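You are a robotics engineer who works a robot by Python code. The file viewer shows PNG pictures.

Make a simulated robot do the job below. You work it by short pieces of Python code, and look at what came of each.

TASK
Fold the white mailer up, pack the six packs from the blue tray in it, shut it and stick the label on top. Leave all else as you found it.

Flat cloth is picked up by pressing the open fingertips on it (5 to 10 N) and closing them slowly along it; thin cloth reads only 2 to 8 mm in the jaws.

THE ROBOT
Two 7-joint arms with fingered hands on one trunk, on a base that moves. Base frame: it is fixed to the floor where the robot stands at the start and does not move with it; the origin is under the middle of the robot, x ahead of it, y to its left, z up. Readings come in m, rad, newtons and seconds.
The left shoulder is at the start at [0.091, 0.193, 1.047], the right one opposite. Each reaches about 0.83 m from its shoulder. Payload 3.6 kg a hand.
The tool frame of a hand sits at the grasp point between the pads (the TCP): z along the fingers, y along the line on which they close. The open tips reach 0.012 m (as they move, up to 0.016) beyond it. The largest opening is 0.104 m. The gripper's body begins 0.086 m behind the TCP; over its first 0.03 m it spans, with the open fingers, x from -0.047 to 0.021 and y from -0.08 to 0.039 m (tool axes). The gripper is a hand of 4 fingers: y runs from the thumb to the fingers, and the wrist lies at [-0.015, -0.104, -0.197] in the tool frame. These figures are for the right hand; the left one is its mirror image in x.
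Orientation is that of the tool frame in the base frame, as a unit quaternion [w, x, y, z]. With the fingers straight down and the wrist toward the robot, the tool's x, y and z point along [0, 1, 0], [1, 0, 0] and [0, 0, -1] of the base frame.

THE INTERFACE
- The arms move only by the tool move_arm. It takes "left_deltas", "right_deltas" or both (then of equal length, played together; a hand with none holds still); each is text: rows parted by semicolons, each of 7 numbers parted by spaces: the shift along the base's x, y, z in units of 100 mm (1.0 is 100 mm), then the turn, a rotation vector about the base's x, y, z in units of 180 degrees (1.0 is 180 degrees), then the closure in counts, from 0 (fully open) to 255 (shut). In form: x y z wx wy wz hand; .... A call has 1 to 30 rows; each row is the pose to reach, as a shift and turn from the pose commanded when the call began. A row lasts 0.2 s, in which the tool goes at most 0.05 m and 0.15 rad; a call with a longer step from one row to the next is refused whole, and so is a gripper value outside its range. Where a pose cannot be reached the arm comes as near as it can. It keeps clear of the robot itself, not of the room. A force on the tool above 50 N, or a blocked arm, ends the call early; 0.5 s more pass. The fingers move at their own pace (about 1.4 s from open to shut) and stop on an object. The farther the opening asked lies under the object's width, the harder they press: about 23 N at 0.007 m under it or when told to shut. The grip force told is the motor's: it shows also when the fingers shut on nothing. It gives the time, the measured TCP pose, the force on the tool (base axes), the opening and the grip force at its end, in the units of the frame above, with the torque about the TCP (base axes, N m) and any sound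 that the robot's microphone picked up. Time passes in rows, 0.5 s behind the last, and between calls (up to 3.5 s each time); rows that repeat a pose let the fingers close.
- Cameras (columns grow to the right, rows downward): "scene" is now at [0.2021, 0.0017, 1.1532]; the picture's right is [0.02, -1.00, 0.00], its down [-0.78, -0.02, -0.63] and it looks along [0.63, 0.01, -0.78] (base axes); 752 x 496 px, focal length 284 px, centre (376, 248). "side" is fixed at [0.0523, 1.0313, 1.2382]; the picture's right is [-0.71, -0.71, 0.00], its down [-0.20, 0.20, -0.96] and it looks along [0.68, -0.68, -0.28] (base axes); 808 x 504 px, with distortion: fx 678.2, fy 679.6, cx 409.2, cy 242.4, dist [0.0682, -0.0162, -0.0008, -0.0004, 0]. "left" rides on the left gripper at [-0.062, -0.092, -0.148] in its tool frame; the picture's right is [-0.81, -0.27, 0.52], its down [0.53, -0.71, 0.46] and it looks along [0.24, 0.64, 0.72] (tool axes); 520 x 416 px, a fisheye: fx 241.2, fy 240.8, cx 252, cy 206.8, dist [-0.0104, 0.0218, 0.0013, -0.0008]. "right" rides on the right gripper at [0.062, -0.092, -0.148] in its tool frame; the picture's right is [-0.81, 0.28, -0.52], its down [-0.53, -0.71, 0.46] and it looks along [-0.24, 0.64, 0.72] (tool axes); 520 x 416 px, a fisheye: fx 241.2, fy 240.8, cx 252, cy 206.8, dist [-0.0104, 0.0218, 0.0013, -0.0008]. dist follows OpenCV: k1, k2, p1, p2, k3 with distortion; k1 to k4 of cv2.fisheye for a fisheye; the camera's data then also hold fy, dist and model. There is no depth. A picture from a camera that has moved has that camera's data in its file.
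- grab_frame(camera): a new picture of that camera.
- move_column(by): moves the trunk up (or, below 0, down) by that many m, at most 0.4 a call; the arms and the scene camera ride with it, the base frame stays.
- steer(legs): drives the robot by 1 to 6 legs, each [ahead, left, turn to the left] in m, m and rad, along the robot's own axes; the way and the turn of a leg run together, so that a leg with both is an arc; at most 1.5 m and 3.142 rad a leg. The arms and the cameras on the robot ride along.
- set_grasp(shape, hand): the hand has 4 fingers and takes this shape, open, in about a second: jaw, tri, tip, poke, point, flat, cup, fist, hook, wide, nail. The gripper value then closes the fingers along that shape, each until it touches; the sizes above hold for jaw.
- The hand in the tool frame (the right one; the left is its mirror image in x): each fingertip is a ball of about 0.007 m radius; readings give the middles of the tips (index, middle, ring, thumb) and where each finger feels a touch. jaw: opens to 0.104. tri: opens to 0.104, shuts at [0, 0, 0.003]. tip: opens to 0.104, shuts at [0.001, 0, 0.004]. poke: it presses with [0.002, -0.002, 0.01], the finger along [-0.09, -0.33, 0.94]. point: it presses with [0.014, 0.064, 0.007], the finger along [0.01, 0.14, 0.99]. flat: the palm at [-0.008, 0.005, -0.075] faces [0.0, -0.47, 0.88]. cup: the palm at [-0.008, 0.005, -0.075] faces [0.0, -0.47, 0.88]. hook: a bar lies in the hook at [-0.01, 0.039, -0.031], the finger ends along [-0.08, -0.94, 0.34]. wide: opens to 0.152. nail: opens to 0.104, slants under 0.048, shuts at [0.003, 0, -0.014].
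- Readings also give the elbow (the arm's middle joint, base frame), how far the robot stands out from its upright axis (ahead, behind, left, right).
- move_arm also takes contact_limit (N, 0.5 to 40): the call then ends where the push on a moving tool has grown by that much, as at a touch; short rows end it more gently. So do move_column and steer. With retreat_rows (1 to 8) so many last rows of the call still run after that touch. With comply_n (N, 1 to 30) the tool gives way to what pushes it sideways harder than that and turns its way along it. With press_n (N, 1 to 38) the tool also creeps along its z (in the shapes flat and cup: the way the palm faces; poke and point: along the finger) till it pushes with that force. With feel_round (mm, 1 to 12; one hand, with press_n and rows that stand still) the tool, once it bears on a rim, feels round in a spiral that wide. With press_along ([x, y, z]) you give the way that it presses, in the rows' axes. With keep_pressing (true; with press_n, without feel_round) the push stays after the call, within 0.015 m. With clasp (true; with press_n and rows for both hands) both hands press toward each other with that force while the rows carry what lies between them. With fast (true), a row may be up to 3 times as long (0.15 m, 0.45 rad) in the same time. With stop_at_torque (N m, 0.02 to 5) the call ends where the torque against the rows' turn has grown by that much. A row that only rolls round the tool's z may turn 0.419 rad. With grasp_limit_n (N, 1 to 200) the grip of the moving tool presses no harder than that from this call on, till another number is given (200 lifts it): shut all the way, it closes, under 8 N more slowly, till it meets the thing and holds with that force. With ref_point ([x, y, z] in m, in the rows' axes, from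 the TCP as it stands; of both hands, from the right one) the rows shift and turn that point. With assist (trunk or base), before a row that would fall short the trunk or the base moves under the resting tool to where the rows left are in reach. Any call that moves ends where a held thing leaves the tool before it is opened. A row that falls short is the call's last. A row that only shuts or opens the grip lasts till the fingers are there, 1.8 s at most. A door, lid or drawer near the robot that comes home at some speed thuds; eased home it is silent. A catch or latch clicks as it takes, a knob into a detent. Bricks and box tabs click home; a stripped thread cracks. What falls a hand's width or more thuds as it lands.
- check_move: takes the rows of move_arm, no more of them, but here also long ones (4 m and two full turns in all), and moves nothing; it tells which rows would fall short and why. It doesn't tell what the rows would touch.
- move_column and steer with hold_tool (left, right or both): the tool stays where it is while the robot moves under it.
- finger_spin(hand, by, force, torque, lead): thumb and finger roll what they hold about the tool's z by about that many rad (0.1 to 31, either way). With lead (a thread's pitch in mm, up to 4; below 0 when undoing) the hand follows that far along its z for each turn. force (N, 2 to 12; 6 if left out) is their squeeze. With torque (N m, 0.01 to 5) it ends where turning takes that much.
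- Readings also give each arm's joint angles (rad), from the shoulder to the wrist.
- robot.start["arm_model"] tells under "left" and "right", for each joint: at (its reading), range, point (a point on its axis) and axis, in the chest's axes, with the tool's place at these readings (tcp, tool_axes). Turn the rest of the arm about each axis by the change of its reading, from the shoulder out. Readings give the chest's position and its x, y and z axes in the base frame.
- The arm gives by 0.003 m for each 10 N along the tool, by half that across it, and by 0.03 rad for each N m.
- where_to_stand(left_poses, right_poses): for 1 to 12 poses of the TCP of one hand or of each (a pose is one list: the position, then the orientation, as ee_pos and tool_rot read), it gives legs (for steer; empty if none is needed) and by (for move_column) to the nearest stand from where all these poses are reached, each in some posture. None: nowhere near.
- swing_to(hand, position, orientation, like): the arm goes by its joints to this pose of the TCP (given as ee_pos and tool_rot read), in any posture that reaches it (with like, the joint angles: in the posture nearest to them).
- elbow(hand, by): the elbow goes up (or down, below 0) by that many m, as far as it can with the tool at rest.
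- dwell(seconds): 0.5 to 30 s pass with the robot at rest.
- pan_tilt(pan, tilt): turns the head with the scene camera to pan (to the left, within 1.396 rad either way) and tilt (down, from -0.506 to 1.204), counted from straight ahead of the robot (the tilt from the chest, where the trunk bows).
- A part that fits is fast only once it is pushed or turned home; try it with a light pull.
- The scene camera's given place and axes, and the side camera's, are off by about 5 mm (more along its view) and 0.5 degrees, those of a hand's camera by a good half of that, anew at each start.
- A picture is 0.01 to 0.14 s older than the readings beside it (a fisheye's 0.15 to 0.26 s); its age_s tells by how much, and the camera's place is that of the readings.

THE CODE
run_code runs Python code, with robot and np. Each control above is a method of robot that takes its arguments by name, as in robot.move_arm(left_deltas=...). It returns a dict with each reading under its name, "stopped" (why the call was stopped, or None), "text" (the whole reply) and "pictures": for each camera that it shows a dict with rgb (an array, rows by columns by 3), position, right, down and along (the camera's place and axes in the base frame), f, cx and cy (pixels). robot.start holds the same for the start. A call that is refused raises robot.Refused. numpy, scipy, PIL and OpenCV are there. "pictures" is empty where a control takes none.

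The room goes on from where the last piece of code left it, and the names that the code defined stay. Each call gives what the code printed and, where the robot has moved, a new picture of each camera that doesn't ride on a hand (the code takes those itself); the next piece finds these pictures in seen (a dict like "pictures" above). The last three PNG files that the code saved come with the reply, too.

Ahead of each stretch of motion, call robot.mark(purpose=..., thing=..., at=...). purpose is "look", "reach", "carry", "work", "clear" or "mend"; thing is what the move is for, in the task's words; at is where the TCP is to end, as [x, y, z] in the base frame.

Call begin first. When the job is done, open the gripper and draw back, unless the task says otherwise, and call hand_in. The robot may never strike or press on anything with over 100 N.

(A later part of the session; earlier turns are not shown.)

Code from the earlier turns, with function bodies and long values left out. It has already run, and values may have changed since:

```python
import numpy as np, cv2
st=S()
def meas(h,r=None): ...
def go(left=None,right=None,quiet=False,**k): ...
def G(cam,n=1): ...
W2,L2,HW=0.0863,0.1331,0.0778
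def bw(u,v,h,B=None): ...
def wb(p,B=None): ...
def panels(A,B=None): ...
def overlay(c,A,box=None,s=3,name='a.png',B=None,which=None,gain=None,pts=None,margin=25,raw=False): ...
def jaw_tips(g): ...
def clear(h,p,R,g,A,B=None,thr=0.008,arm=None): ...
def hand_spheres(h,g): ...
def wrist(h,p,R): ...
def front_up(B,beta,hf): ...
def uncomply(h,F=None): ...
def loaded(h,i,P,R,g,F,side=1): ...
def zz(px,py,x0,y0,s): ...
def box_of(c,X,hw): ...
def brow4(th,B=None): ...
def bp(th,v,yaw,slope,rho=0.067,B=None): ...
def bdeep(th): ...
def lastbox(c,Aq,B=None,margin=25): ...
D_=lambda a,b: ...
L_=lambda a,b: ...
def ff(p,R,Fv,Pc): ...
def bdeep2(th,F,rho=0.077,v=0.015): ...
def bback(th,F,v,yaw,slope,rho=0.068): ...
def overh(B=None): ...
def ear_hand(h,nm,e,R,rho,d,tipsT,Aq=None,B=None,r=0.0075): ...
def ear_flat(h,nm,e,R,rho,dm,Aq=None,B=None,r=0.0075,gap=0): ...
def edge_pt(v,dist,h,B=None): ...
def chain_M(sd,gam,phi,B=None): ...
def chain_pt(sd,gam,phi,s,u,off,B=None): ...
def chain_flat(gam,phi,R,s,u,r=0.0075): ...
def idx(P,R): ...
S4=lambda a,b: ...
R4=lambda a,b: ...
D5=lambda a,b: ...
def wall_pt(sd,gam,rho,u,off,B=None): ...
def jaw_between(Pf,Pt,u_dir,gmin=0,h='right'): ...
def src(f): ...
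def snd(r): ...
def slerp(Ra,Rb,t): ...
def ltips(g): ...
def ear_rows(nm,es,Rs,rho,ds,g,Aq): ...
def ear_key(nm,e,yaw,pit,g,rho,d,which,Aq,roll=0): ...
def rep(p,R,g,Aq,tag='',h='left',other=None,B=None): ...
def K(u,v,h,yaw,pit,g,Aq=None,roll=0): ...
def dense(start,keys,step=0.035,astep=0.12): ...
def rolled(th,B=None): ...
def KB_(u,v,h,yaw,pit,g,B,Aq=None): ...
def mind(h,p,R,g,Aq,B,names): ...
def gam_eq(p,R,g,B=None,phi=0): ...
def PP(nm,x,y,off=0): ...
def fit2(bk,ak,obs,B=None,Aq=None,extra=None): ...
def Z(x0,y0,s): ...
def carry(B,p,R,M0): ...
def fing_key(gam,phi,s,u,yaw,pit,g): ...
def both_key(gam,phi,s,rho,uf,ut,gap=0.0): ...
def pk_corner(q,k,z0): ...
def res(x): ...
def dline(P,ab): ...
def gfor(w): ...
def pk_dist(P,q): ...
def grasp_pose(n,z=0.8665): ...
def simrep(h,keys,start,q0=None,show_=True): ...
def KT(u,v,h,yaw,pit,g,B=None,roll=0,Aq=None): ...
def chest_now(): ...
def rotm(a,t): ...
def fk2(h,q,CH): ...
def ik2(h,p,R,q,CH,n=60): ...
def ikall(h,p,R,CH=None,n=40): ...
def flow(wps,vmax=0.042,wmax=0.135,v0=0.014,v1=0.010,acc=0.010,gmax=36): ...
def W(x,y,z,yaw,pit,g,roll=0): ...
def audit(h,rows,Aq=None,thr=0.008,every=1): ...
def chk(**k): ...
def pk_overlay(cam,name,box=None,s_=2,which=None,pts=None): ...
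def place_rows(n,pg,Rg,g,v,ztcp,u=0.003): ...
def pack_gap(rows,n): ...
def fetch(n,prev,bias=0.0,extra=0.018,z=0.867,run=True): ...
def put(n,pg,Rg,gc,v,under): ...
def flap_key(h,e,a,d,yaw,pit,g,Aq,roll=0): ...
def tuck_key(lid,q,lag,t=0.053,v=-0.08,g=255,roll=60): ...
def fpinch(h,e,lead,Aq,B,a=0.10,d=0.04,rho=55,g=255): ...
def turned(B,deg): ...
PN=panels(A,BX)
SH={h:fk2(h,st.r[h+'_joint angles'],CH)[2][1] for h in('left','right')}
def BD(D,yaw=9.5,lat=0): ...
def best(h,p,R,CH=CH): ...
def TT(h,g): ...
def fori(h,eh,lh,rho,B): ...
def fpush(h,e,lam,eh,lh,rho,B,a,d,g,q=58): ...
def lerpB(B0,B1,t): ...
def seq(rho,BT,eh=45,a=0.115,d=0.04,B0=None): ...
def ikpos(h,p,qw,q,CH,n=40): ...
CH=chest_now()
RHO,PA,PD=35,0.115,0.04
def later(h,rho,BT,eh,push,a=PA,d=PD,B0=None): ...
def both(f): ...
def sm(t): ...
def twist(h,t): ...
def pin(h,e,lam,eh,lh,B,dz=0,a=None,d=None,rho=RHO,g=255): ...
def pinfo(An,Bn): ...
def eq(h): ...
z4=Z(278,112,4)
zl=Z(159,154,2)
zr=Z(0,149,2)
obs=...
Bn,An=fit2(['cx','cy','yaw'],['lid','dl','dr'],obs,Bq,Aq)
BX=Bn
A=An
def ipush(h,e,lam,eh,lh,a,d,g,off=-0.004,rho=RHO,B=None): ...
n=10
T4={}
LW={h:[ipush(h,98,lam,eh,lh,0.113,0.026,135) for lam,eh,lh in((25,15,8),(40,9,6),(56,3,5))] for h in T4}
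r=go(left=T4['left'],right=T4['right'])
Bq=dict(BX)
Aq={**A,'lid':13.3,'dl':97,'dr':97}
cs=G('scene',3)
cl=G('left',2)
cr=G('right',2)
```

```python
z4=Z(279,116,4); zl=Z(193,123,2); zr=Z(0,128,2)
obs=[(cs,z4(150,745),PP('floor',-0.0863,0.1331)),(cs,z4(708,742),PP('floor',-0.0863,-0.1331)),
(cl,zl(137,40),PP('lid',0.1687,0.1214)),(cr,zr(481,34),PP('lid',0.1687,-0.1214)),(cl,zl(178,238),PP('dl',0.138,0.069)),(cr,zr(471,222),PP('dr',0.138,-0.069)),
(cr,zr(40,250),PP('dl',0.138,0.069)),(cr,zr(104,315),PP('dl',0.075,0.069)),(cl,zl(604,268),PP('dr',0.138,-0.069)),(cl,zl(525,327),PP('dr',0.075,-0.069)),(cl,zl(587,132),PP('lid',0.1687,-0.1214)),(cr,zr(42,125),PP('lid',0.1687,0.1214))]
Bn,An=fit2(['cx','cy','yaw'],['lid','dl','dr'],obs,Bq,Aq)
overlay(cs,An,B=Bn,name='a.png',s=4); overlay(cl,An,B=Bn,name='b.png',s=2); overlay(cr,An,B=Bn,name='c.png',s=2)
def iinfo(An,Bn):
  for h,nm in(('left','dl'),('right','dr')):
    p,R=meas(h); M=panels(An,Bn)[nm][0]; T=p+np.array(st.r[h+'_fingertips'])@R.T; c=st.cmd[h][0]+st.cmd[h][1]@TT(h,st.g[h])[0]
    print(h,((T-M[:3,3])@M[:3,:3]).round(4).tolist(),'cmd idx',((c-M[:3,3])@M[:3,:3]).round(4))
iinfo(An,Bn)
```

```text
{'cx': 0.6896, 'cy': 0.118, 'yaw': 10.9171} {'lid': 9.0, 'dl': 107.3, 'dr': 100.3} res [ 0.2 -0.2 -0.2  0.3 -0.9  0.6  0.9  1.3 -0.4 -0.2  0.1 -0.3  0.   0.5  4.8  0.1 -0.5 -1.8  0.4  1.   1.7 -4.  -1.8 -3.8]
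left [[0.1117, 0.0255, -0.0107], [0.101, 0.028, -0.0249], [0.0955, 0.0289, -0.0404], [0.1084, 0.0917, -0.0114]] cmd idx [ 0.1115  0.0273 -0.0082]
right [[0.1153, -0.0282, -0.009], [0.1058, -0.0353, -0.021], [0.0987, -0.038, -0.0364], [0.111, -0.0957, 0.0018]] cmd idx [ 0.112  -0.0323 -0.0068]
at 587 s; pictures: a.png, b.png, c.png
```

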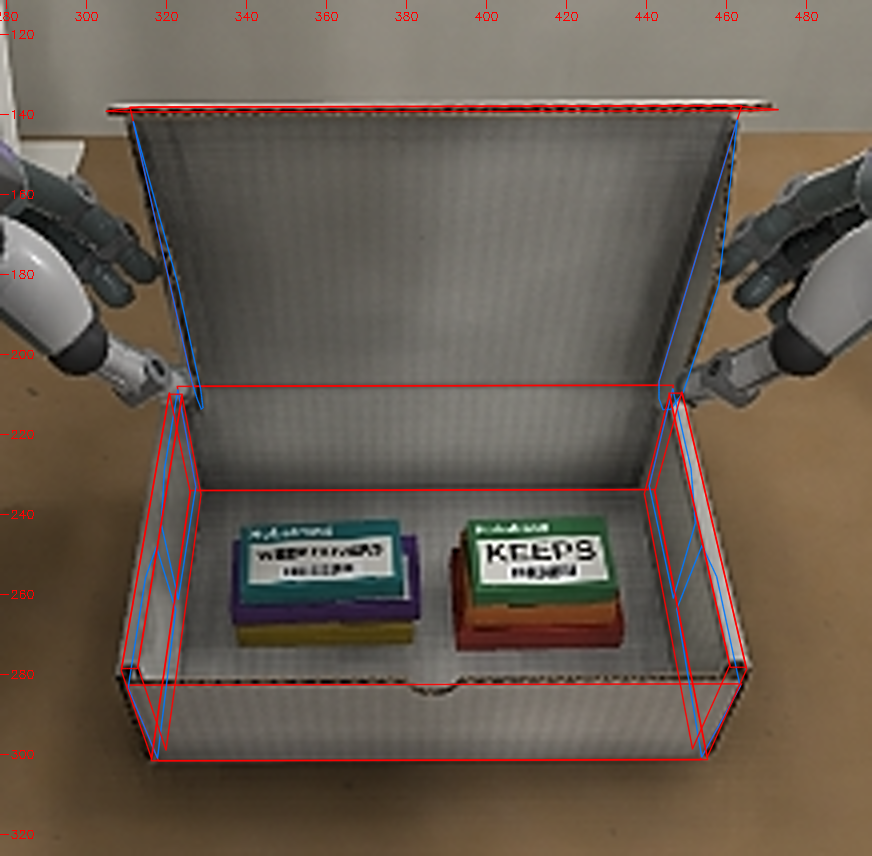

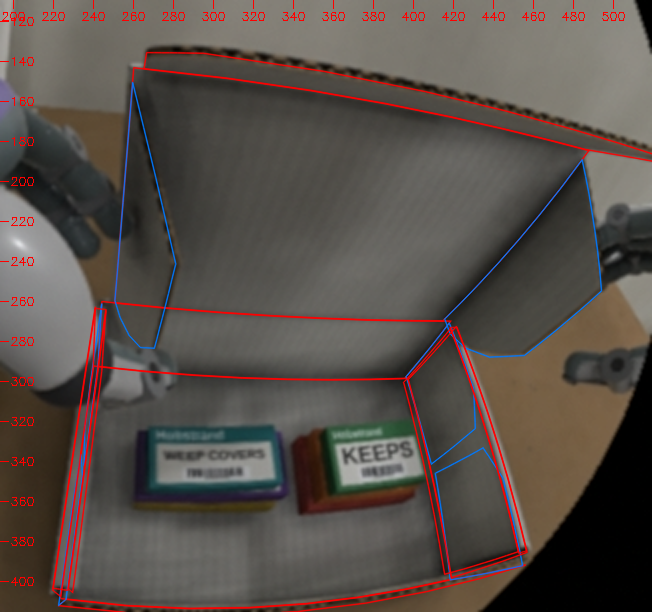

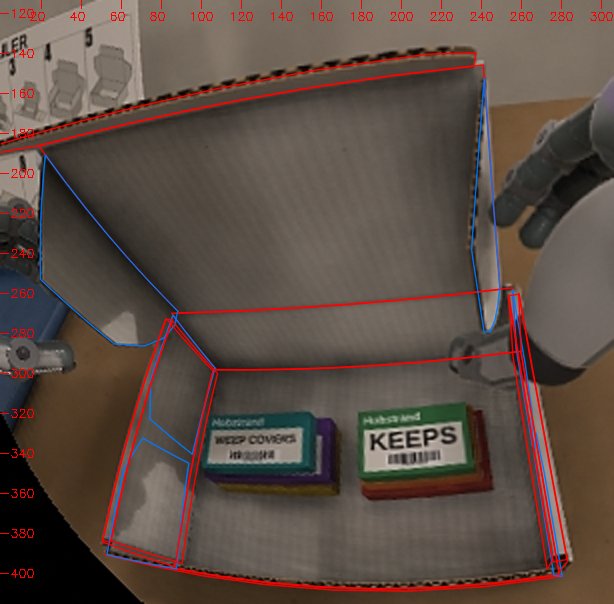

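```python
BX=Bn; A=An; yb=BX['yaw']
def idx_cmd(h): return st.cmd[h][0]+st.cmd[h][1]@TT(h,st.g[h])[0]
def lower(h,lam0,lams,ehs,lhs,bias):
    M0=panels({**A,'lid':lam0},BX)['lid'][0]; loc=np.linalg.inv(M0)@np.r_[idx_cmd(h),1]; out=[]
    for lam,eh,lh,b in zip(lams,ehs,lhs,bias):
        P=(panels({**A,'lid':lam},BX)['lid'][0]@(loc+[b,0,0,0]))[:3]; R=fori(h,eh,lh,RHO,BX); out.append((P-R@TT(h,135)[0],R,135))
    return out
lams=[10.5,13,16.5,20.5,25,29.5,34,38.5,43,47.5,52,56,59.5,62]
ehs=np.interp(lams,[9,25,45,62],[21.5,16,8,4]); lhs=np.interp(lams,[9,62],[9,4]); bias=-0.003*np.clip(np.arange(1,15)/3,0,1)
T5={h:lower(h,9,lams,ehs,lhs,bias) for h in('left','right')}
for i in(5,9,13):
    for h in T5: print(lams[i],h,wb(T5[h][i][0]).round(3),clear(h,*T5[h][i],{**A,'lid':lams[i]},thr=0.012))
if chk(left=T5['left'],right=T5['right']):
    n=6
    robot.mark(purpose='work',thing='lid of the mailer (lower)',at=list(map(float,T5['right'][n-1][0])))
    r=go(left=T5['left'][:n],right=T5['right'][:n]); snd(r); Bq=dict(BX); Aq={**A,'lid':lams[n-1]}
    cs=G('scene',3); cl=G('left',2); cr=G('right',2)
    overlay(cs,Aq,B=Bq,name='a.png',s=4); overlay(cl,Aq,B=Bq,name='b.png',s=2); overlay(cr,Aq,B=Bq,name='c.png',s=2); print(lastbox(cs,Aq,Bq),lastbox(cl,Aq,Bq),lastbox(cr,Aq,Bq))
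```

```text
29.5 left [-0.016  0.12   0.159] index/dl:-0
29.5 right [-0.02  -0.121  0.157] index/dr:-2
47.5 left [-0.038  0.124  0.133] index/dl:-0
47.5 right [-0.042 -0.125  0.13 ] index/dr:-2
62 left [-0.049  0.126  0.108] index/lid:10 index/dl:-0
62 right [-0.052 -0.127  0.104] index/dr:-2 middle/sr:9 middle/tr:9 middle/ir:11
CHECK: every row is in reach
t 589.2 stopped: None
  left p [0.6517 0.2333 1.0097] F [-0.4, 0.9, 0.0] T [-0.02, -0.03, 0.07] w 0.0485 gf 0.1 q [1.604, 1.152, -1.449, 2.351, 0.501, -0.976, 1.951]
  right p [ 0.6938 -0.0045  1.0095] F [0.5, 0.4, 0.6] T [-0.02, -0.01, -0.02] w 0.0488 gf 0.0 q [1.346, 1.161, -1.141, 2.313, -2.519, 0.939, -1.421]
  extra {'left_touch': [None, [0.0062, 0.0489, -0.0031], None, None], "left joints allow a turn about the tool's z of": [6.283, -1.571], "right joints allow a turn about the tool's z of": [5.236, -0.698]}
  SOUND: []
(278, 143) (211, 122) (0, 124)
at 589 s; pictures: scene, side, a.png, b.png, c.png
```

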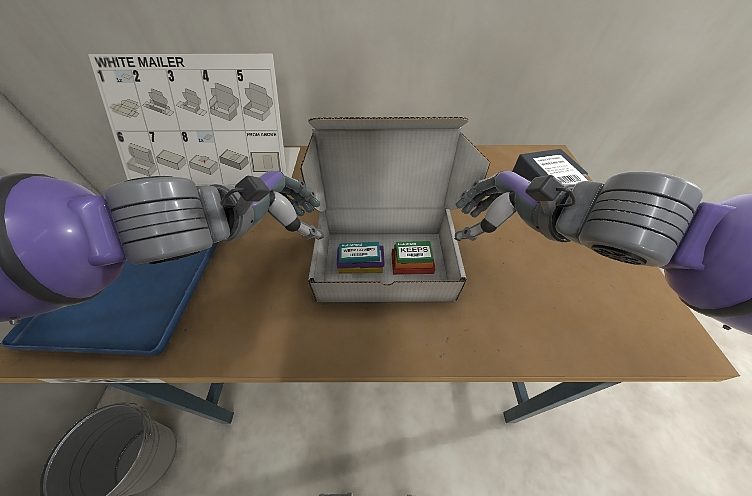

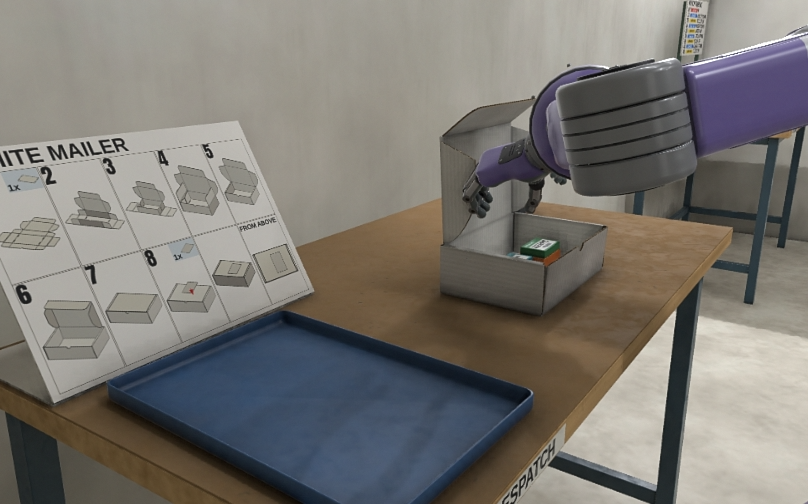

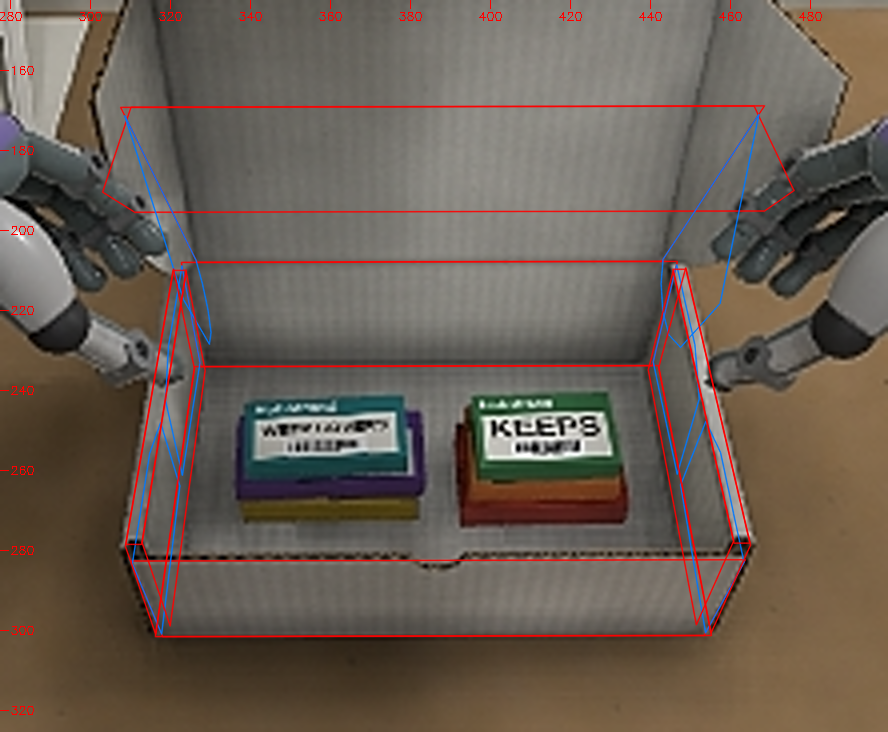

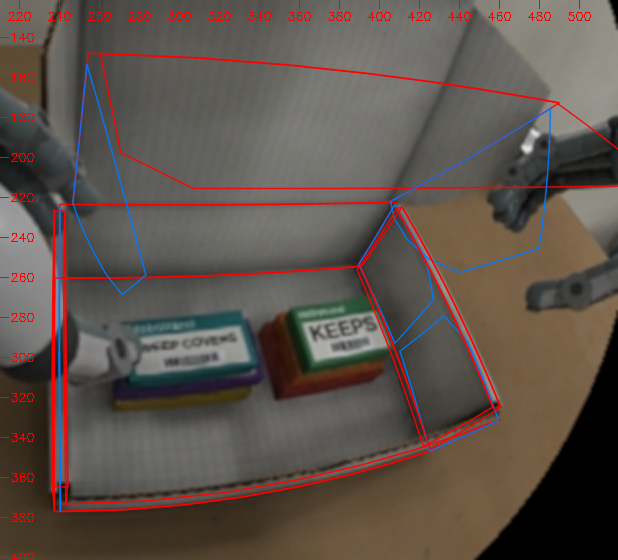

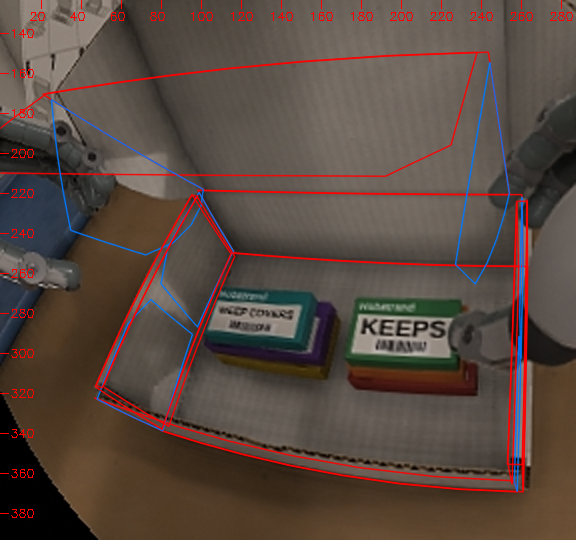

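```python
Aq={**A,'lid':-4,'dl':66,'dr':56}
overlay(cs,Aq,B=BX,name='a.png',s=4); overlay(cl,Aq,B=BX,name='b.png',s=2); overlay(cr,Aq,B=BX,name='c.png',s=2); print(lastbox(cs,Aq,BX),lastbox(cl,Aq,BX),lastbox(cr,Aq,BX))
for g in(255,200,150,100): print(g,np.round(jaw_tips(g),4).tolist())
a,na=hand_spheres('right',150)
for x,n_ in zip(a,na): print(n_,x.round(3),end='; ')
```

```text
(268, 87) (190, 17) (1, 23)
255 [[0.006, 0.007, 0.004], [-0.011, 0.007, 0.004], [-0.027, 0.008, 0.0], [0.0, -0.008, 0.003]]
200 [[0.006, 0.0181, 0.0038], [-0.0109, 0.0181, 0.0039], [-0.0273, 0.019, -0.0001], [-0.0001, -0.019, 0.0028]]
150 [[0.006, 0.0282, 0.0036], [-0.0108, 0.0282, 0.0038], [-0.0276, 0.029, -0.0002], [-0.0002, -0.0291, 0.0026]]
100 [[0.006, 0.0382, 0.0034], [-0.0107, 0.0383, 0.0038], [-0.0279, 0.039, -0.0003], [-0.0003, -0.0391, 0.0024]]
index [0.006 0.028 0.004 0.007]; index [ 0.006  0.028 -0.002  0.007]; index [ 0.006  0.027 -0.008  0.007]; index [ 0.006  0.026 -0.014  0.008]; index [ 0.006  0.026 -0.014  0.008]; index [ 0.006  0.027 -0.023  0.008]; index [ 0.006  0.028 -0.032  0.008]; index [ 0.006  0.029 -0.041  0.008]; index [ 0.006  0.029 -0.041  0.008]; index [ 0.006  0.028 -0.051  0.008]; index [ 0.006  0.028 -0.062  0.009]; index [ 0.006  0.027 -0.072  0.01 ]; index [ 0.006  0.026 -0.082  0.01 ]; middle [-0.011  0.028  0.004  0.007]; middle [-0.011  0.028 -0.002  0.007]; middle [-0.011  0.028 -0.008  0.007]; middle [-0.011  0.028 -0.014  0.008]; middle [-0.011  0.028 -0.014  0.008]; middle [-0.011  0.03  -0.023  0.008]; middle [-0.011  0.031 -0.032  0.008]; middle [-0.011  0.032 -0.041  0.008]; middle [-0.011  0.032 -0.041  0.008]; middle [-0.011  0.031 -0.051  0.008]; middle [-0.011  0.029 -0.062  0.009]; middle [-0.011  0.028 -0.072  0.01 ]; middle [-0.011  0.026 -0.082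  0.01 ]; ring [-0.028  0.029 -0.     0.007]; ring [-0.028  0.029 -0.006  0.007]; ring [-0.028  0.03  -0.012  0.007]; ring [-0.028  0.03  -0.018  0.008]; ring [-0.028  0.03  -0.018  0.008]; ring [-0.028  0.031 -0.026  0.008]; ring [-0.028  0.033 -0.033  0.008]; ring [-0.028  0.034 -0.041  0.008]; ring [-0.028  0.034 -0.041  0.008]; ring [-0.028  0.032 -0.051  0.008]; ring [-0.028  0.03  -0.062  0.009]; ring [-0.028  0.028 -0.072  0.01 ]; ring [-0.028  0.026 -0.082  0.01 ]; thumb [-0.    -0.029  0.003  0.007]; thumb [-0.    -0.029 -0.005  0.007]; thumb [-0.    -0.029 -0.012  0.008]; thumb [ 0.    -0.029 -0.02   0.008]; thumb [ 0.    -0.029 -0.02   0.008]; thumb [ 0.    -0.03  -0.028  0.009]; thumb [ 0.    -0.031 -0.036  0.01 ]; thumb [ 0.    -0.032 -0.045  0.01 ]; thumb [ 0.    -0.034 -0.053  0.011]; thumb [ 0.    -0.034 -0.053  0.012]; thumb [ 0.    -0.034 -0.066  0.014]; thumb [ 0.    -0.035 -0.079  0.015]; thumb [ 0.    -0.035 -0.092  0.017]; palm [ 0.006  0.024 -0.088  0.015]; palm [ 0.006  0.01  -0.094  0.016]; palm [ 0.006 -0.004 -0.1    0.018]; palm [ 0.006 -0.017 -0.106  0.019]; palm [ 0.006 -0.031 -0.112  0.021]; palm [ 0.006 -0.045 -0.118  0.022]; palm [-0.012  0.024 -0.088  0.015]; palm [-0.012  0.01  -0.094  0.016]; palm [-0.012 -0.004 -0.1    0.018]; palm [-0.012 -0.017 -0.106  0.019]; palm [-0.012 -0.031 -0.112  0.021]; palm [-0.012 -0.045 -0.118  0.022]; palm [-0.031  0.024 -0.088  0.015]; palm [-0.031  0.01  -0.094  0.016]; palm [-0.031 -0.004 -0.1    0.018]; palm [-0.031 -0.017 -0.106  0.019]; palm [-0.031 -0.031 -0.112  0.021]; palm [-0.031 -0.045 -0.118  0.022]; wrist [-0.015 -0.058 -0.135  0.038]; wrist [-0.015 -0.073 -0.156  0.041]; wrist [-0.015 -0.089 -0.176  0.045]; wrist [-0.015 -0.104 -0.197  0.048]; cam [ 0.062 -0.092 -0.148  0.02 ]; cam [ 0.066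 -0.105 -0.163  0.02 ];
at 589 s; pictures: a.png, b.png, c.png
```

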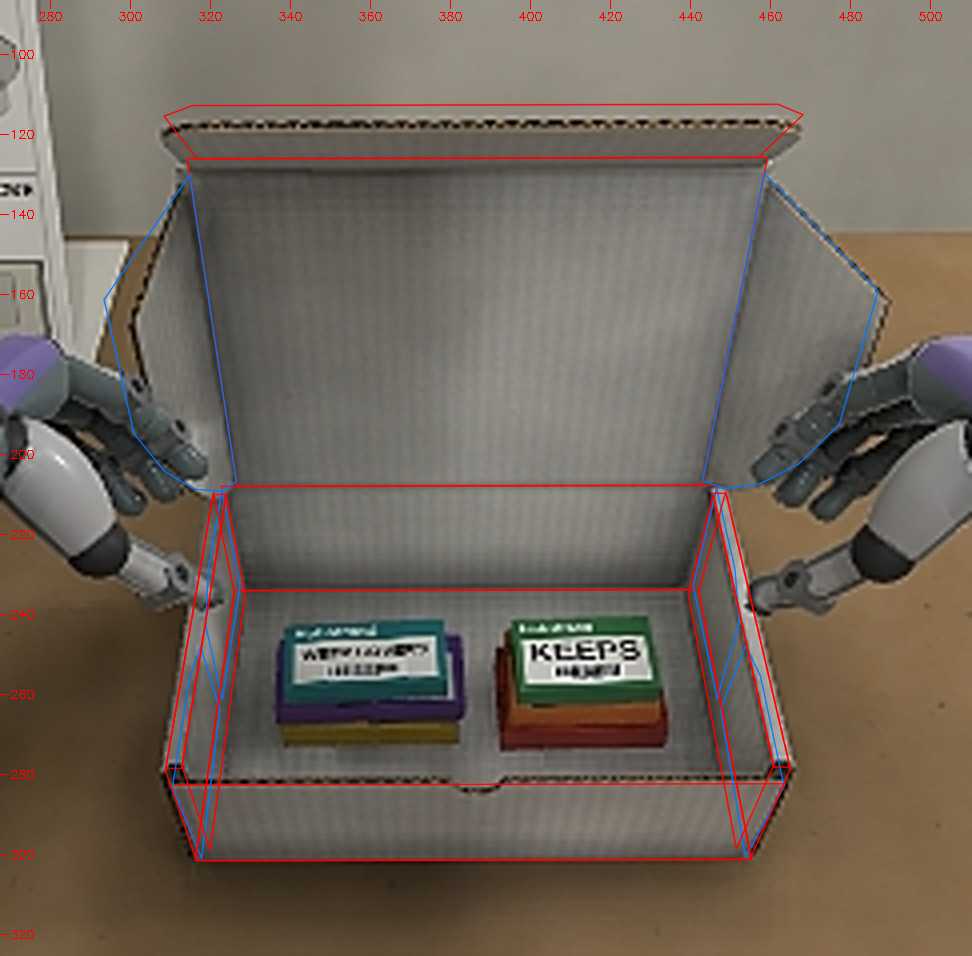

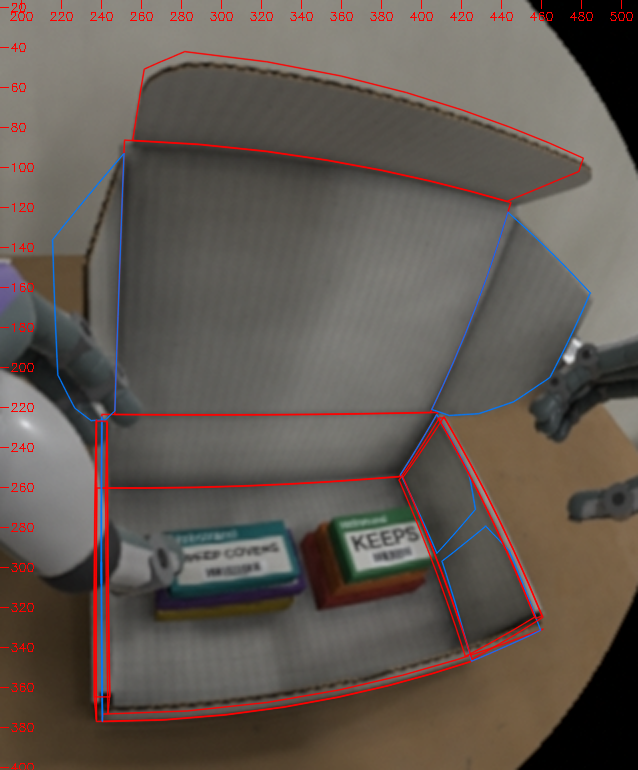

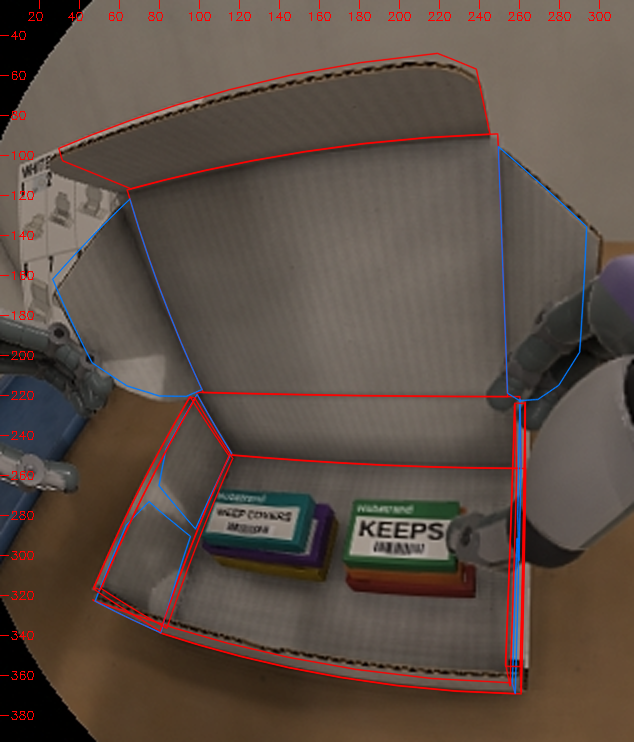

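```python
A.update(lid=-1.5,dl=78,dr=53,tuck=55); BX['cx']+=0.0008
def corner(h,lam,lh,eh,rho,dth=0.036,ath=0.125,e=98,gap=0.0,vout=0.0,B=None):
    "thumb on the flap's outer face, index behind the lid"
    B=B or BX; sy=1 if h=='left' else -1; M=panels({**A,'lid':lam},B)['lid'][0]; R=fori(h,eh,lh,rho,B)
    er=np.radians(e); vth=0.1214+dth*np.cos(er)+0.0085*np.sin(er); nth=dth*np.sin(er)-0.0085*np.cos(er)
    Pth=(M@[ath,sy*(vth+vout),nth,1])[:3]
    gs=np.arange(60,250,1.); dn=[((Pth+R@(TT(h,g)[0]-TT(h,g)[3])-M[:3,3])@M[:3,2]) for g in gs]
    g=float(np.interp(-0.0085-gap,dn,gs)); return Pth-R@TT(h,g)[3],R,g
def lidloc(h,k,lam):
    M=panels({**A,'lid':lam},BX)['lid'][0]; return (((k[0]+TT(h,k[2])@k[1].T)-M[:3,3])@M[:3,:3]).round(3)
for rho in(35,55,75):
  for eh in(-22,):
    print('--- rho',rho,'eh',eh)
    for lam,lh in((0,5),(30,28),(60,48)):
        k=corner('left',lam,lh,eh,rho); Aq={**A,'lid':lam,'dl':98,'dr':98}
        kr=corner('right',lam,lh,eh,rho)
        o=ikall('right',kr[0],kr[1],CH,24); o=[x for x in o if x[0][5]>0 and x[0][4]<0]; o=sorted(o,key=lambda a:-a[2])
        print(lam,round(k[2]),lidloc('left',k,lam).tolist(),clear('left',*k,Aq,thr=0.010),round(np.linalg.norm(wrist('left',k[0],k[1])-SH['left']),2),'| R flipped',(np.round(o[0][0],2),round(o[0][2],2)) if o else None)
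```

```text
--- rho 35 eh -22
0 164 [[0.132, 0.1, -0.008], [0.122, 0.113, -0.014], [0.117, 0.127, -0.022], [0.125, 0.125, 0.037]] index/lid:-0 middle/lid:6 index/tuck:7 index/dl:5 middle/dl:8 thumb/dl:0 0.47 | R flipped (array([ 1.51,  0.76, -0.87,  1.47, -1.53,  1.11, -2.86]), np.float64(0.14))
30 165 [[0.126, 0.1, -0.009], [0.116, 0.113, -0.013], [0.11, 0.128, -0.02], [0.125, 0.125, 0.037]] index/lid:0 middle/lid:5 index/dl:7 middle/dl:7 thumb/dl:-0 0.36 | R flipped (array([ 2.07,  1.14, -1.94,  1.99, -1.72,  0.18, -2.61]), np.float64(0.39))
60 164 [[0.118, 0.1, -0.008], [0.107, 0.113, -0.011], [0.1, 0.127, -0.017], [0.125, 0.125, 0.037]] index/lid:-0 middle/lid:3 ring/lid:9 index/dl:9 middle/dl:6 ring/dl:9 thumb/dl:-0 0.33 | R flipped (array([ 0.72,  1.13, -0.71,  2.13, -2.47,  0.14, -2.58]), np.float64(0.38))
--- rho 55 eh -22
0 165 [[0.133, 0.102, -0.009], [0.12, 0.11, -0.013], [0.109, 0.122, -0.02], [0.125, 0.125, 0.037]] index/lid:0 middle/lid:5 index/dl:4 middle/dl:8 thumb/dl:0 0.5 | R flipped (array([ 1.25,  0.52, -0.35,  1.28, -1.54,  1.35, -2.97]), np.float64(0.03))
30 167 [[0.128, 0.102, -0.009], [0.114, 0.111, -0.012], [0.102, 0.122, -0.017], [0.125, 0.125, 0.037]] index/lid:0 middle/lid:3 ring/lid:8 index/dl:5 middle/dl:6 ring/dl:8 thumb/dl:-0 0.42 | R flipped (array([ 1.82,  1.11, -1.73,  1.73, -0.2 ,  0.42,  2.27]), np.float64(0.73))
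60 166 [[0.12, 0.102, -0.009], [0.106, 0.111, -0.009], [0.093, 0.122, -0.012], [0.125, 0.125, 0.037]] index/lid:0 middle/lid:1 ring/lid:4 index/dl:7 middle/dl:5 ring/dl:4 thumb/dl:-0 0.39 | R flipped (array([ 1.02,  1.15, -1.02,  1.85, -0.14,  0.38,  1.65]), np.float64(0.66))
--- rho 75 eh -22
0 166 [[0.135, 0.103, -0.008], [0.119, 0.107, -0.012], [0.104, 0.115, -0.017], [0.125, 0.125, 0.037]] index/lid:-0 middle/lid:3 ring/lid:8 index/dl:5 middle/dl:7 ring/dl:9 thumb/dl:0 0.53 | R flipped (array([ 1.6 ,  0.77, -1.35,  1.07, -0.35,  1.01,  2.89]), np.float64(0.12))
30 169 [[0.129, 0.104, -0.008], [0.113, 0.108, -0.01], [0.098, 0.115, -0.013], [0.125, 0.125, 0.037]] index/lid:-0 middle/lid:1 ring/lid:4 index/dl:5 middle/dl:6 ring/dl:6 thumb/dl:-0 0.47 | R flipped (array([ 1.49,  0.99, -1.4 ,  1.44, -0.08,  0.81,  2.26]), np.float64(0.74))
60 169 [[0.121, 0.104, -0.009], [0.105, 0.108, -0.007], [0.089, 0.115, -0.007], [0.125, 0.125, 0.037]] index/lid:0 middle/lid:-2 ring/lid:-1 index/dl:6 middle/dl:3 ring/dl:1 thumb/dl:-0 0.46 | R flipped (array([ 1.06,  0.98, -1.02,  1.51, -0.15,  0.85,  1.83]), np.float64(1.0))
at 589 s; pictures: none, as the robot has not moved
```

```python
EH,RH=-20,35
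def appr(h):
    sy=1 if h=='left' else -1; p0,R0=st.cmd[h]; b=wb(p0)
    k3=corner(h,-1.5,8,EH,RH,gap=0.010,vout=0.040); k4=corner(h,-1.0,8,EH,RH,gap=0.003,vout=0.0)
    w=[(p0,R0,135),(bw(b[0]-0.002,sy*0.158,b[2]+0.012),slerp(R0,k3[1],0.15),140),(bw(0.025,sy*0.196,0.19),slerp(R0,k3[1],0.5),148),(bw(0.068,sy*0.188,0.203),slerp(R0,k3[1],0.9),k3[2]),k3,k4]
    return flow(w,vmax=0.03,v1=0.006)
AP={h:appr(h) for h in('left','right')}; print([len(v) for v in AP.values()])
Ar={**A,'dl':58,'dr':54}
for h in AP:
    for i,k in enumerate(AP[h]): print(h,i,wb(k[0]).round(3),round(k[2]),clear(h,*k,Ar,thr=0.010))
lams2=[1.5,5,9,13,17,21.5,26,30.5,35,39.5,44,48.5,53,57,60.5,62.5]
def low2(h,lams):
    return [corner(h,l,np.interp(l,[0,62],[8,32]),EH,RH,ath=np.interp(l,[0,20,62],[0.125,0.122,0.130]),dth=np.interp(l,[0,62],[0.036,0.033])) for l in lams]
L2={h:low2(h,lams2) for h in AP}
for i in(0,4,8,12,15): print(lams2[i],round(L2['left'][i][2]),lidloc('left',L2['left'][i],lams2[i]).tolist(),clear('left',*L2['left'][i],{**A,'lid':lams2[i],'dl':98,'dr':98},thr=0.010))
chk(left=AP['left']+L2['left'][1::2],right=AP['right']+L2['right'][1::2])
```

```text
[11, 11]
left 0 [-0.02   0.136  0.164] 137 
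left 1 [-0.018  0.16   0.172] 140 
left 2 [-0.004  0.182  0.18 ] 144 
left 3 [0.018 0.196 0.187] 148 
left 4 [0.039 0.193 0.195] 145 
left 5 [0.061 0.189 0.201] 138 
left 6 [0.083 0.176 0.207] 138 
left 7 [0.092 0.156 0.21 ] 138 thumb/dl:9
left 8 [0.091 0.137 0.21 ] 144 index/lid:7 index/dl:7 thumb/dl:-7
left 9 [0.089 0.124 0.21 ] 151 index/lid:3 index/tuck:9 index/dl:3 thumb/dl:-9
left 10 [0.088 0.117 0.21 ] 157 index/lid:1 middle/lid:8 index/tuck:4 index/dl:4 middle/dl:9 thumb/dl:-6
right 0 [-0.023 -0.138  0.162] 137 
right 1 [-0.022 -0.161  0.171] 141 
right 2 [-0.006 -0.181  0.18 ] 145 
right 3 [ 0.017 -0.194  0.187] 148 
right 4 [ 0.04  -0.196  0.195] 145 
right 5 [ 0.061 -0.191  0.201] 139 
right 6 [ 0.082 -0.175  0.207] 138 
right 7 [ 0.092 -0.155  0.21 ] 138 thumb/dr:5
right 8 [ 0.093 -0.137  0.21 ] 143 index/lid:9 index/dr:9 thumb/dr:-8
right 9 [ 0.091 -0.124  0.21 ] 152 index/lid:5 index/tuck:10 index/dr:5 thumb/dr:-8
right 10 [ 0.088 -0.117  0.21 ] 157 index/lid:1 middle/lid:8 index/tuck:4 index/dr:4 middle/dr:9 thumb/dr:-4
Traceback (most recent call last):
  File "code233", line 15, in <module>
    for i in(0,4,8,12,15): print(lams2[i],round(L2['left'][i][2]),lidloc('left',L2['left'][i],lams2[i]).tolist(),clear('left',*L2['left'][i],{**A,'lid':lams2[i],'dl':98,'dr':98},thr=0.010))
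                                                                  ~~~~~~^^^^^^^^^^^^^^^^^^^^^^^^^^^^^^^
  File "code232", line 10, in lidloc
    M=panels({**A,'lid':lam},BX)['lid'][0]; return (((k[0]+TT(h,k[2])@k[1].T)-M[:3,3])@M[:3,:3]).round(3)
      ~~~~~~^^^^^^^^^^^^^^^^^^^^
TypeError: bad operand type for unary -: 'dict'
at 589 s; pictures: none, as the robot has not moved
```

```python
LO=L2; print(np.array(PN['floor'][1]),W2); L2=float(np.abs(np.array(PN['floor'][1])[:,1]).max()); print(L2)
import types,dis
mine={'TT','T2','T3','T4','T5','TW','LW','AP','B0','B1','BT','BD','pin','eq','both','sm','twist','lower','corner','appr','best','seq','later','n','t','ts','rows','pts','fr','wp','wl','Rm','off','a','na','x','EH','RH','RHO','PA','PD','RR','RL','Bb','lams','bias','LO','S_','Ar','A0','A1','z4','zl','zr','obs','o','k','kr','f','g','h','p','R','r','e','i','q','m','D','pt','nm','sy','ok','CH','SH','PN','fori','fpush','ipush'}
def gl(c):
    s={i.argval for i in dis.get_instructions(c) if i.opname=='LOAD_GLOBAL'}
    for k_ in c.co_consts:
        if isinstance(k_,types.CodeType): s|=gl(k_)
    return s
for nme in ['panels','clear','go','check','overlay','proj','onz','tri','up','G','ortho','jaw_tips','_jaw_spheres','flat_spheres','polydist','show','sync','rowtext','pad','corr','avg','ori','slerp','W','meas','tips','simik','ik','fk','chest_of','chest_now','onplane','ray','Z','bw','wb']:
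    if nme in globals() and hasattr(globals()[nme],'__code__'):
        c=gl(globals()[nme].__code__)&mine
        if c: print(nme,c)
for i in(0,4,8,12,15): print(lams2[i],round(LO['left'][i][2]),lidloc('left',LO['left'][i],lams2[i]).tolist(),clear('left',*LO['left'][i],{**A,'lid':lams2[i],'dl':98,'dr':98},thr=0.010))
chk(left=AP['left']+LO['left'][1::2],right=AP['right']+LO['right'][1::2])
```

```text
[[-0.0863 -0.1331]
 [ 0.0863 -0.1331]
 [ 0.0863  0.1331]
 [-0.0863  0.1331]] 0.0863
0.1331
1.5 166 [[0.133, 0.102, -0.009], [0.124, 0.115, -0.014], [0.119, 0.13, -0.021], [0.125, 0.125, 0.037]] index/lid:0 middle/lid:6 index/tuck:5 index/dl:3 middle/dl:7 thumb/dl:0
17 170 [[0.123, 0.103, -0.008], [0.113, 0.116, -0.013], [0.107, 0.13, -0.019], [0.122, 0.125, 0.036]] index/lid:-0 middle/lid:4 index/dl:6 middle/dl:6 thumb/dl:0
35 170 [[0.117, 0.103, -0.009], [0.107, 0.116, -0.011], [0.099, 0.131, -0.015], [0.125, 0.125, 0.035]] index/lid:0 middle/lid:2 ring/lid:9 index/dl:8 middle/dl:4 ring/dl:9 thumb/dl:0
53 166 [[0.112, 0.103, -0.009], [0.101, 0.115, -0.009], [0.093, 0.13, -0.012], [0.128, 0.125, 0.034]] index/lid:0 middle/lid:0 ring/lid:6 index/dl:10 middle/dl:2 ring/dl:6 thumb/dl:-0
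62.5 161 [[0.108, 0.102, -0.008], [0.097, 0.115, -0.008], [0.089, 0.13, -0.01], [0.13, 0.125, 0.034]] index/lid:-0 middle/lid:-1 ring/lid:4 middle/dl:2 ring/dl:4 thumb/dl:-0
CHECK: every row is in reach
at 589 s; pictures: scene, side
```

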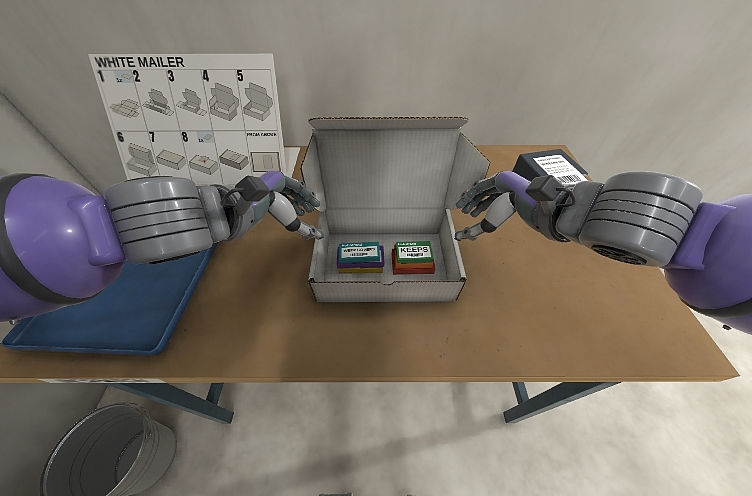

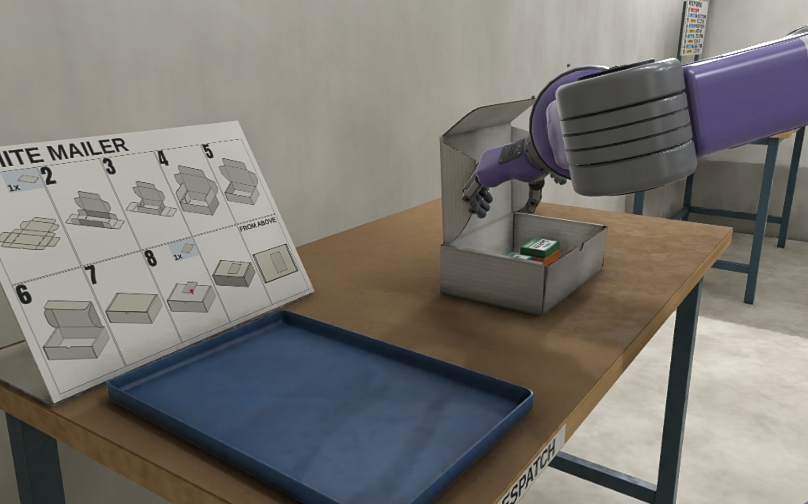

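```python
GC=167.
def corner2(h,lam,lh,aidx,vth=0.1245,gap=0.0,g=GC,eh=EH,rho=RH,B=None):
    B=B or BX; sy=1 if h=='left' else -1; M=panels({**A,'lid':lam},B)['lid'][0]; R=fori(h,eh,lh,rho,B); T=TT(h,g)@R.T
    dv=(T[0]-T[3])@M[:3,1]
    return (M@[aidx,sy*vth+dv,-0.0085-gap,1])[:3]-T[0],R,g
def appr(h):
    sy=1 if h=='left' else -1; p0,R0=st.cmd[h]; b=wb(p0)
    k3=corner2(h,-1.5,8,0.135,vth=0.167,gap=0.008); k4=corner2(h,-1.0,8,0.135,vth=0.128,gap=0.003)
    w=[(p0,R0,135),(bw(b[0]-0.003,sy*0.160,b[2]+0.012),slerp(R0,k3[1],0.15),135),(bw(0.025,sy*0.200,0.19),slerp(R0,k3[1],0.5),150),(bw(0.070,sy*0.192,0.203),slerp(R0,k3[1],0.9),GC),k3,k4]
    rows=flow(w,vmax=0.03,v1=0.008); return [(p,R,135. if i<2 else GC) for i,(p,R,g) in enumerate(rows)]
AP={h:appr(h) for h in('left','right')}
def low3(h,lams,B=None): return [corner2(h,l,np.interp(l,[0,62],[8,32]),np.interp(l,[0,25,62],[0.135,0.122,0.110]),B=B) for l in lams]
LO={h:low3(h,lams2) for h in AP}
for i in(0,4,8,12,15): print(lams2[i],lidloc('left',LO['left'][i],lams2[i]).tolist())
print([len(v) for v in AP.values()],[clear('right',*k,Ar,thr=0.008) for k in AP['right']])
n_=5
if len(AP['left'])==len(AP['right']) and chk(left=AP['left']+LO['left'][:n_],right=AP['right']+LO['right'][:n_]):
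    robot.mark(purpose='mend',thing='lid and dust flaps of the mailer (new hold after the fingers slid off)',at=list(map(float,LO['right'][n_-1][0])))
    r=go(left=AP['left']+LO['left'][:n_],right=AP['right']+LO['right'][:n_]); snd(r); Bq=dict(BX); Aq={**A,'lid':lams2[n_-1],'dl':98,'dr':98}
    cs=G('scene',3); cl=G('left',2); cr=G('right',2)
    overlay(cs,Aq,B=Bq,name='a.png',s=4); overlay(cl,Aq,B=Bq,name='b.png',s=2); overlay(cr,Aq,B=Bq,name='c.png',s=2); print(lastbox(cs,Aq,Bq),lastbox(cl,Aq,Bq),lastbox(cr,Aq,Bq))
```

```text
1.5 [[0.134, 0.102, -0.008], [0.125, 0.115, -0.014], [0.12, 0.13, -0.021], [0.126, 0.124, 0.036]]
17 [[0.126, 0.102, -0.008], [0.116, 0.115, -0.013], [0.11, 0.13, -0.019], [0.125, 0.124, 0.037]]
35 [[0.119, 0.102, -0.008], [0.108, 0.115, -0.011], [0.101, 0.13, -0.015], [0.127, 0.124, 0.036]]
53 [[0.113, 0.102, -0.008], [0.102, 0.115, -0.009], [0.094, 0.13, -0.012], [0.129, 0.124, 0.034]]
62.5 [[0.11, 0.102, -0.008], [0.099, 0.115, -0.008], [0.091, 0.13, -0.01], [0.131, 0.124, 0.032]]
[11, 11] ['', '', '', '', '', '', '', '', 'thumb/dr:-0', 'index/lid:5 index/dr:5 thumb/dr:-7', 'index/lid:1 index/tuck:6 index/dr:3 thumb/dr:-7']
CHECK: every row is in reach
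t 592.9 stopped: None
  left p [0.7158 0.2415 1.0488] F [-0.4, 2.9, 0.8] T [0.04, -0.03, -0.06] w 0.0361 gf 0.0 q [1.84, 1.065, -1.525, 1.862, 1.564, -0.546, 0.562]
  right p [0.7588 0.0106 1.0497] F [1.5, -1.7, -0.1] T [-0.03, 0.02, 0.04] w 0.0371 gf 0.1 q [1.574, 1.011, -1.157, 1.787, -1.538, 0.731, -2.756]
  extra {'left_touch': [None, None, None, [-0.0058, -0.0207, 0.0057]], 'right_touch': [None, None, None, [0.0057, -0.0231, 0.0062]], "left joints allow a turn about the tool's z of": [0.0, -2.967], "right joints allow a turn about the tool's z of": [3.142, 0.0]}
  SOUND: []
(278, 123) (205, 103) (28, 104)
at 593 s; pictures: scene, side, a.png, b.png, c.png
```

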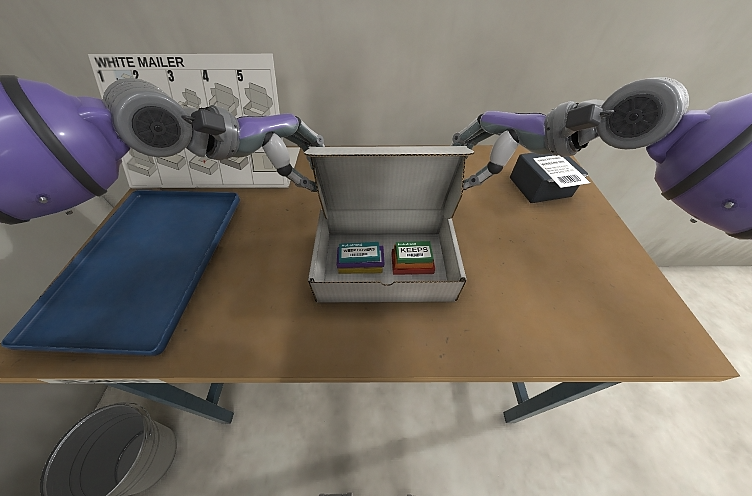

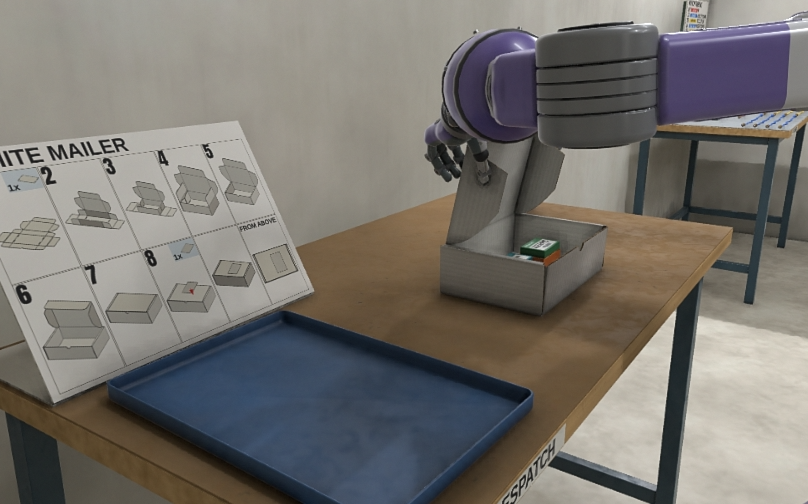

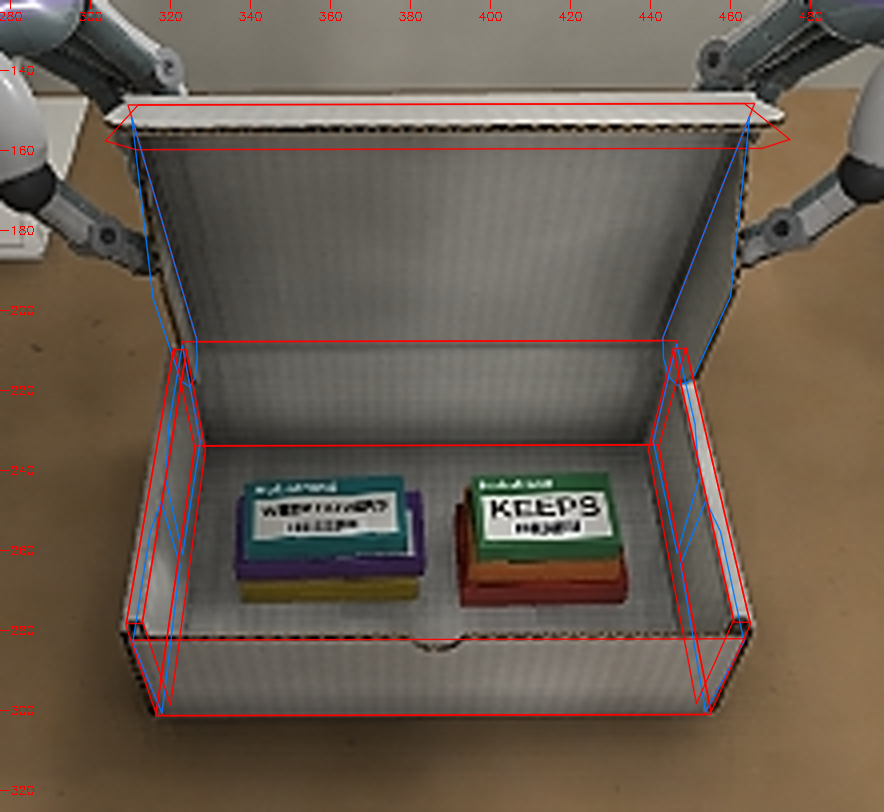

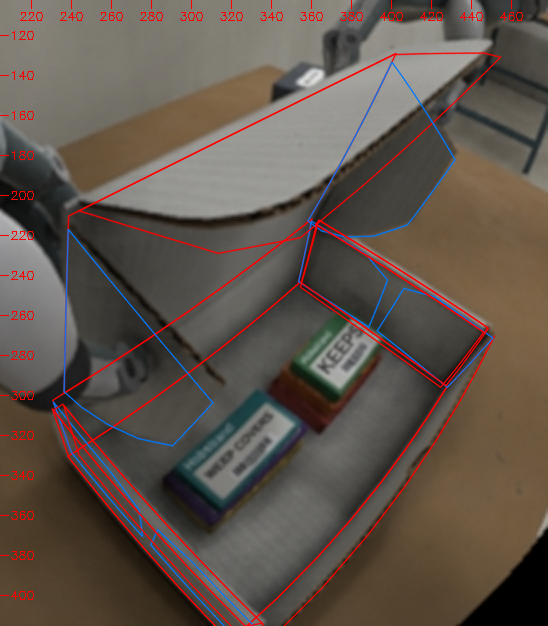

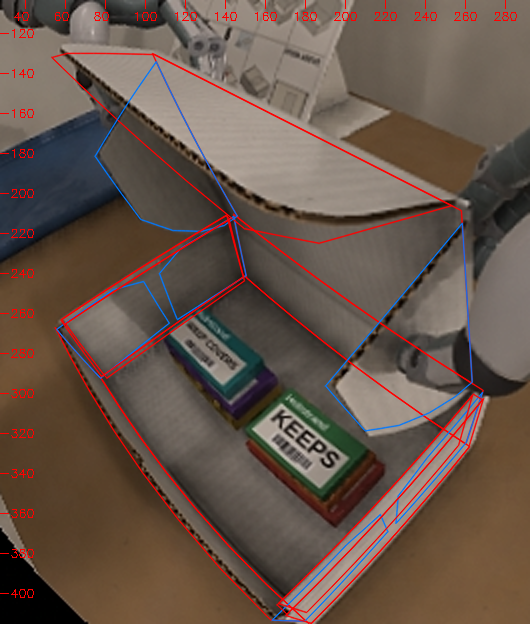

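```python
rest=lams2[5:]
LO2={h:[corner2(h,l,np.interp(l,[0,62],[8,32]),np.interp(l,[0,25,62],[0.135,0.122,0.110]),vth=v_) for l in rest] for h,v_ in(('left',0.1250),('right',0.1228))}
if chk(left=LO2['left'],right=LO2['right']):
    robot.mark(purpose='work',thing='lid of the mailer (lower, flaps going in)',at=list(map(float,LO2['right'][-1][0])))
    r=go(left=LO2['left'],right=LO2['right']); snd(r); Bq=dict(BX); Aq={**A,'lid':62,'dl':96,'dr':96}
    cs=G('scene',3); cl=G('left',2); cr=G('right',2)
    overlay(cs,Aq,B=Bq,name='a.png',s=4); overlay(cl,Aq,B=Bq,name='b.png',s=2); overlay(cr,Aq,B=Bq,name='c.png',s=2); print(lastbox(cs,Aq,Bq),lastbox(cl,Aq,Bq),lastbox(cr,Aq,Bq))
```

```text
CHECK: every row is in reach
t 595.8 stopped: None
  left p [0.6501 0.2288 0.9815] F [0.5, 1.6, 2.6] T [0.0, -0.12, -0.04] w 0.0352 gf 0.3 q [1.278, 1.229, -1.285, 2.168, 0.41, -0.278, 1.223]
  right p [0.6937 0.0003 0.9828] F [-0.2, -2.6, 0.3] T [0.01, -0.06, 0.04] w 0.0357 gf 1.3 q [1.201, 1.21, -1.154, 2.108, -2.243, 0.265, -2.426]
  extra {'left_touch': [[-0.006, 0.0184, 0.0068], [0.0132, 0.0214, 0.0078], None, [-0.003, -0.0218, 0.0063]], 'right_touch': [[0.0058, 0.0191, 0.0082], [-0.0121, 0.0193, 0.0075], None, [0.0025, -0.0238, 0.0067]], "left joints allow a turn about the tool's z of": [5.411, -2.443], "right joints allow a turn about the tool's z of": [6.109, 0.0]}
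  SOUND: []
(283, 182) (181, 112) (14, 111)
at 596 s; pictures: scene, side, a.png, b.png, c.png
```

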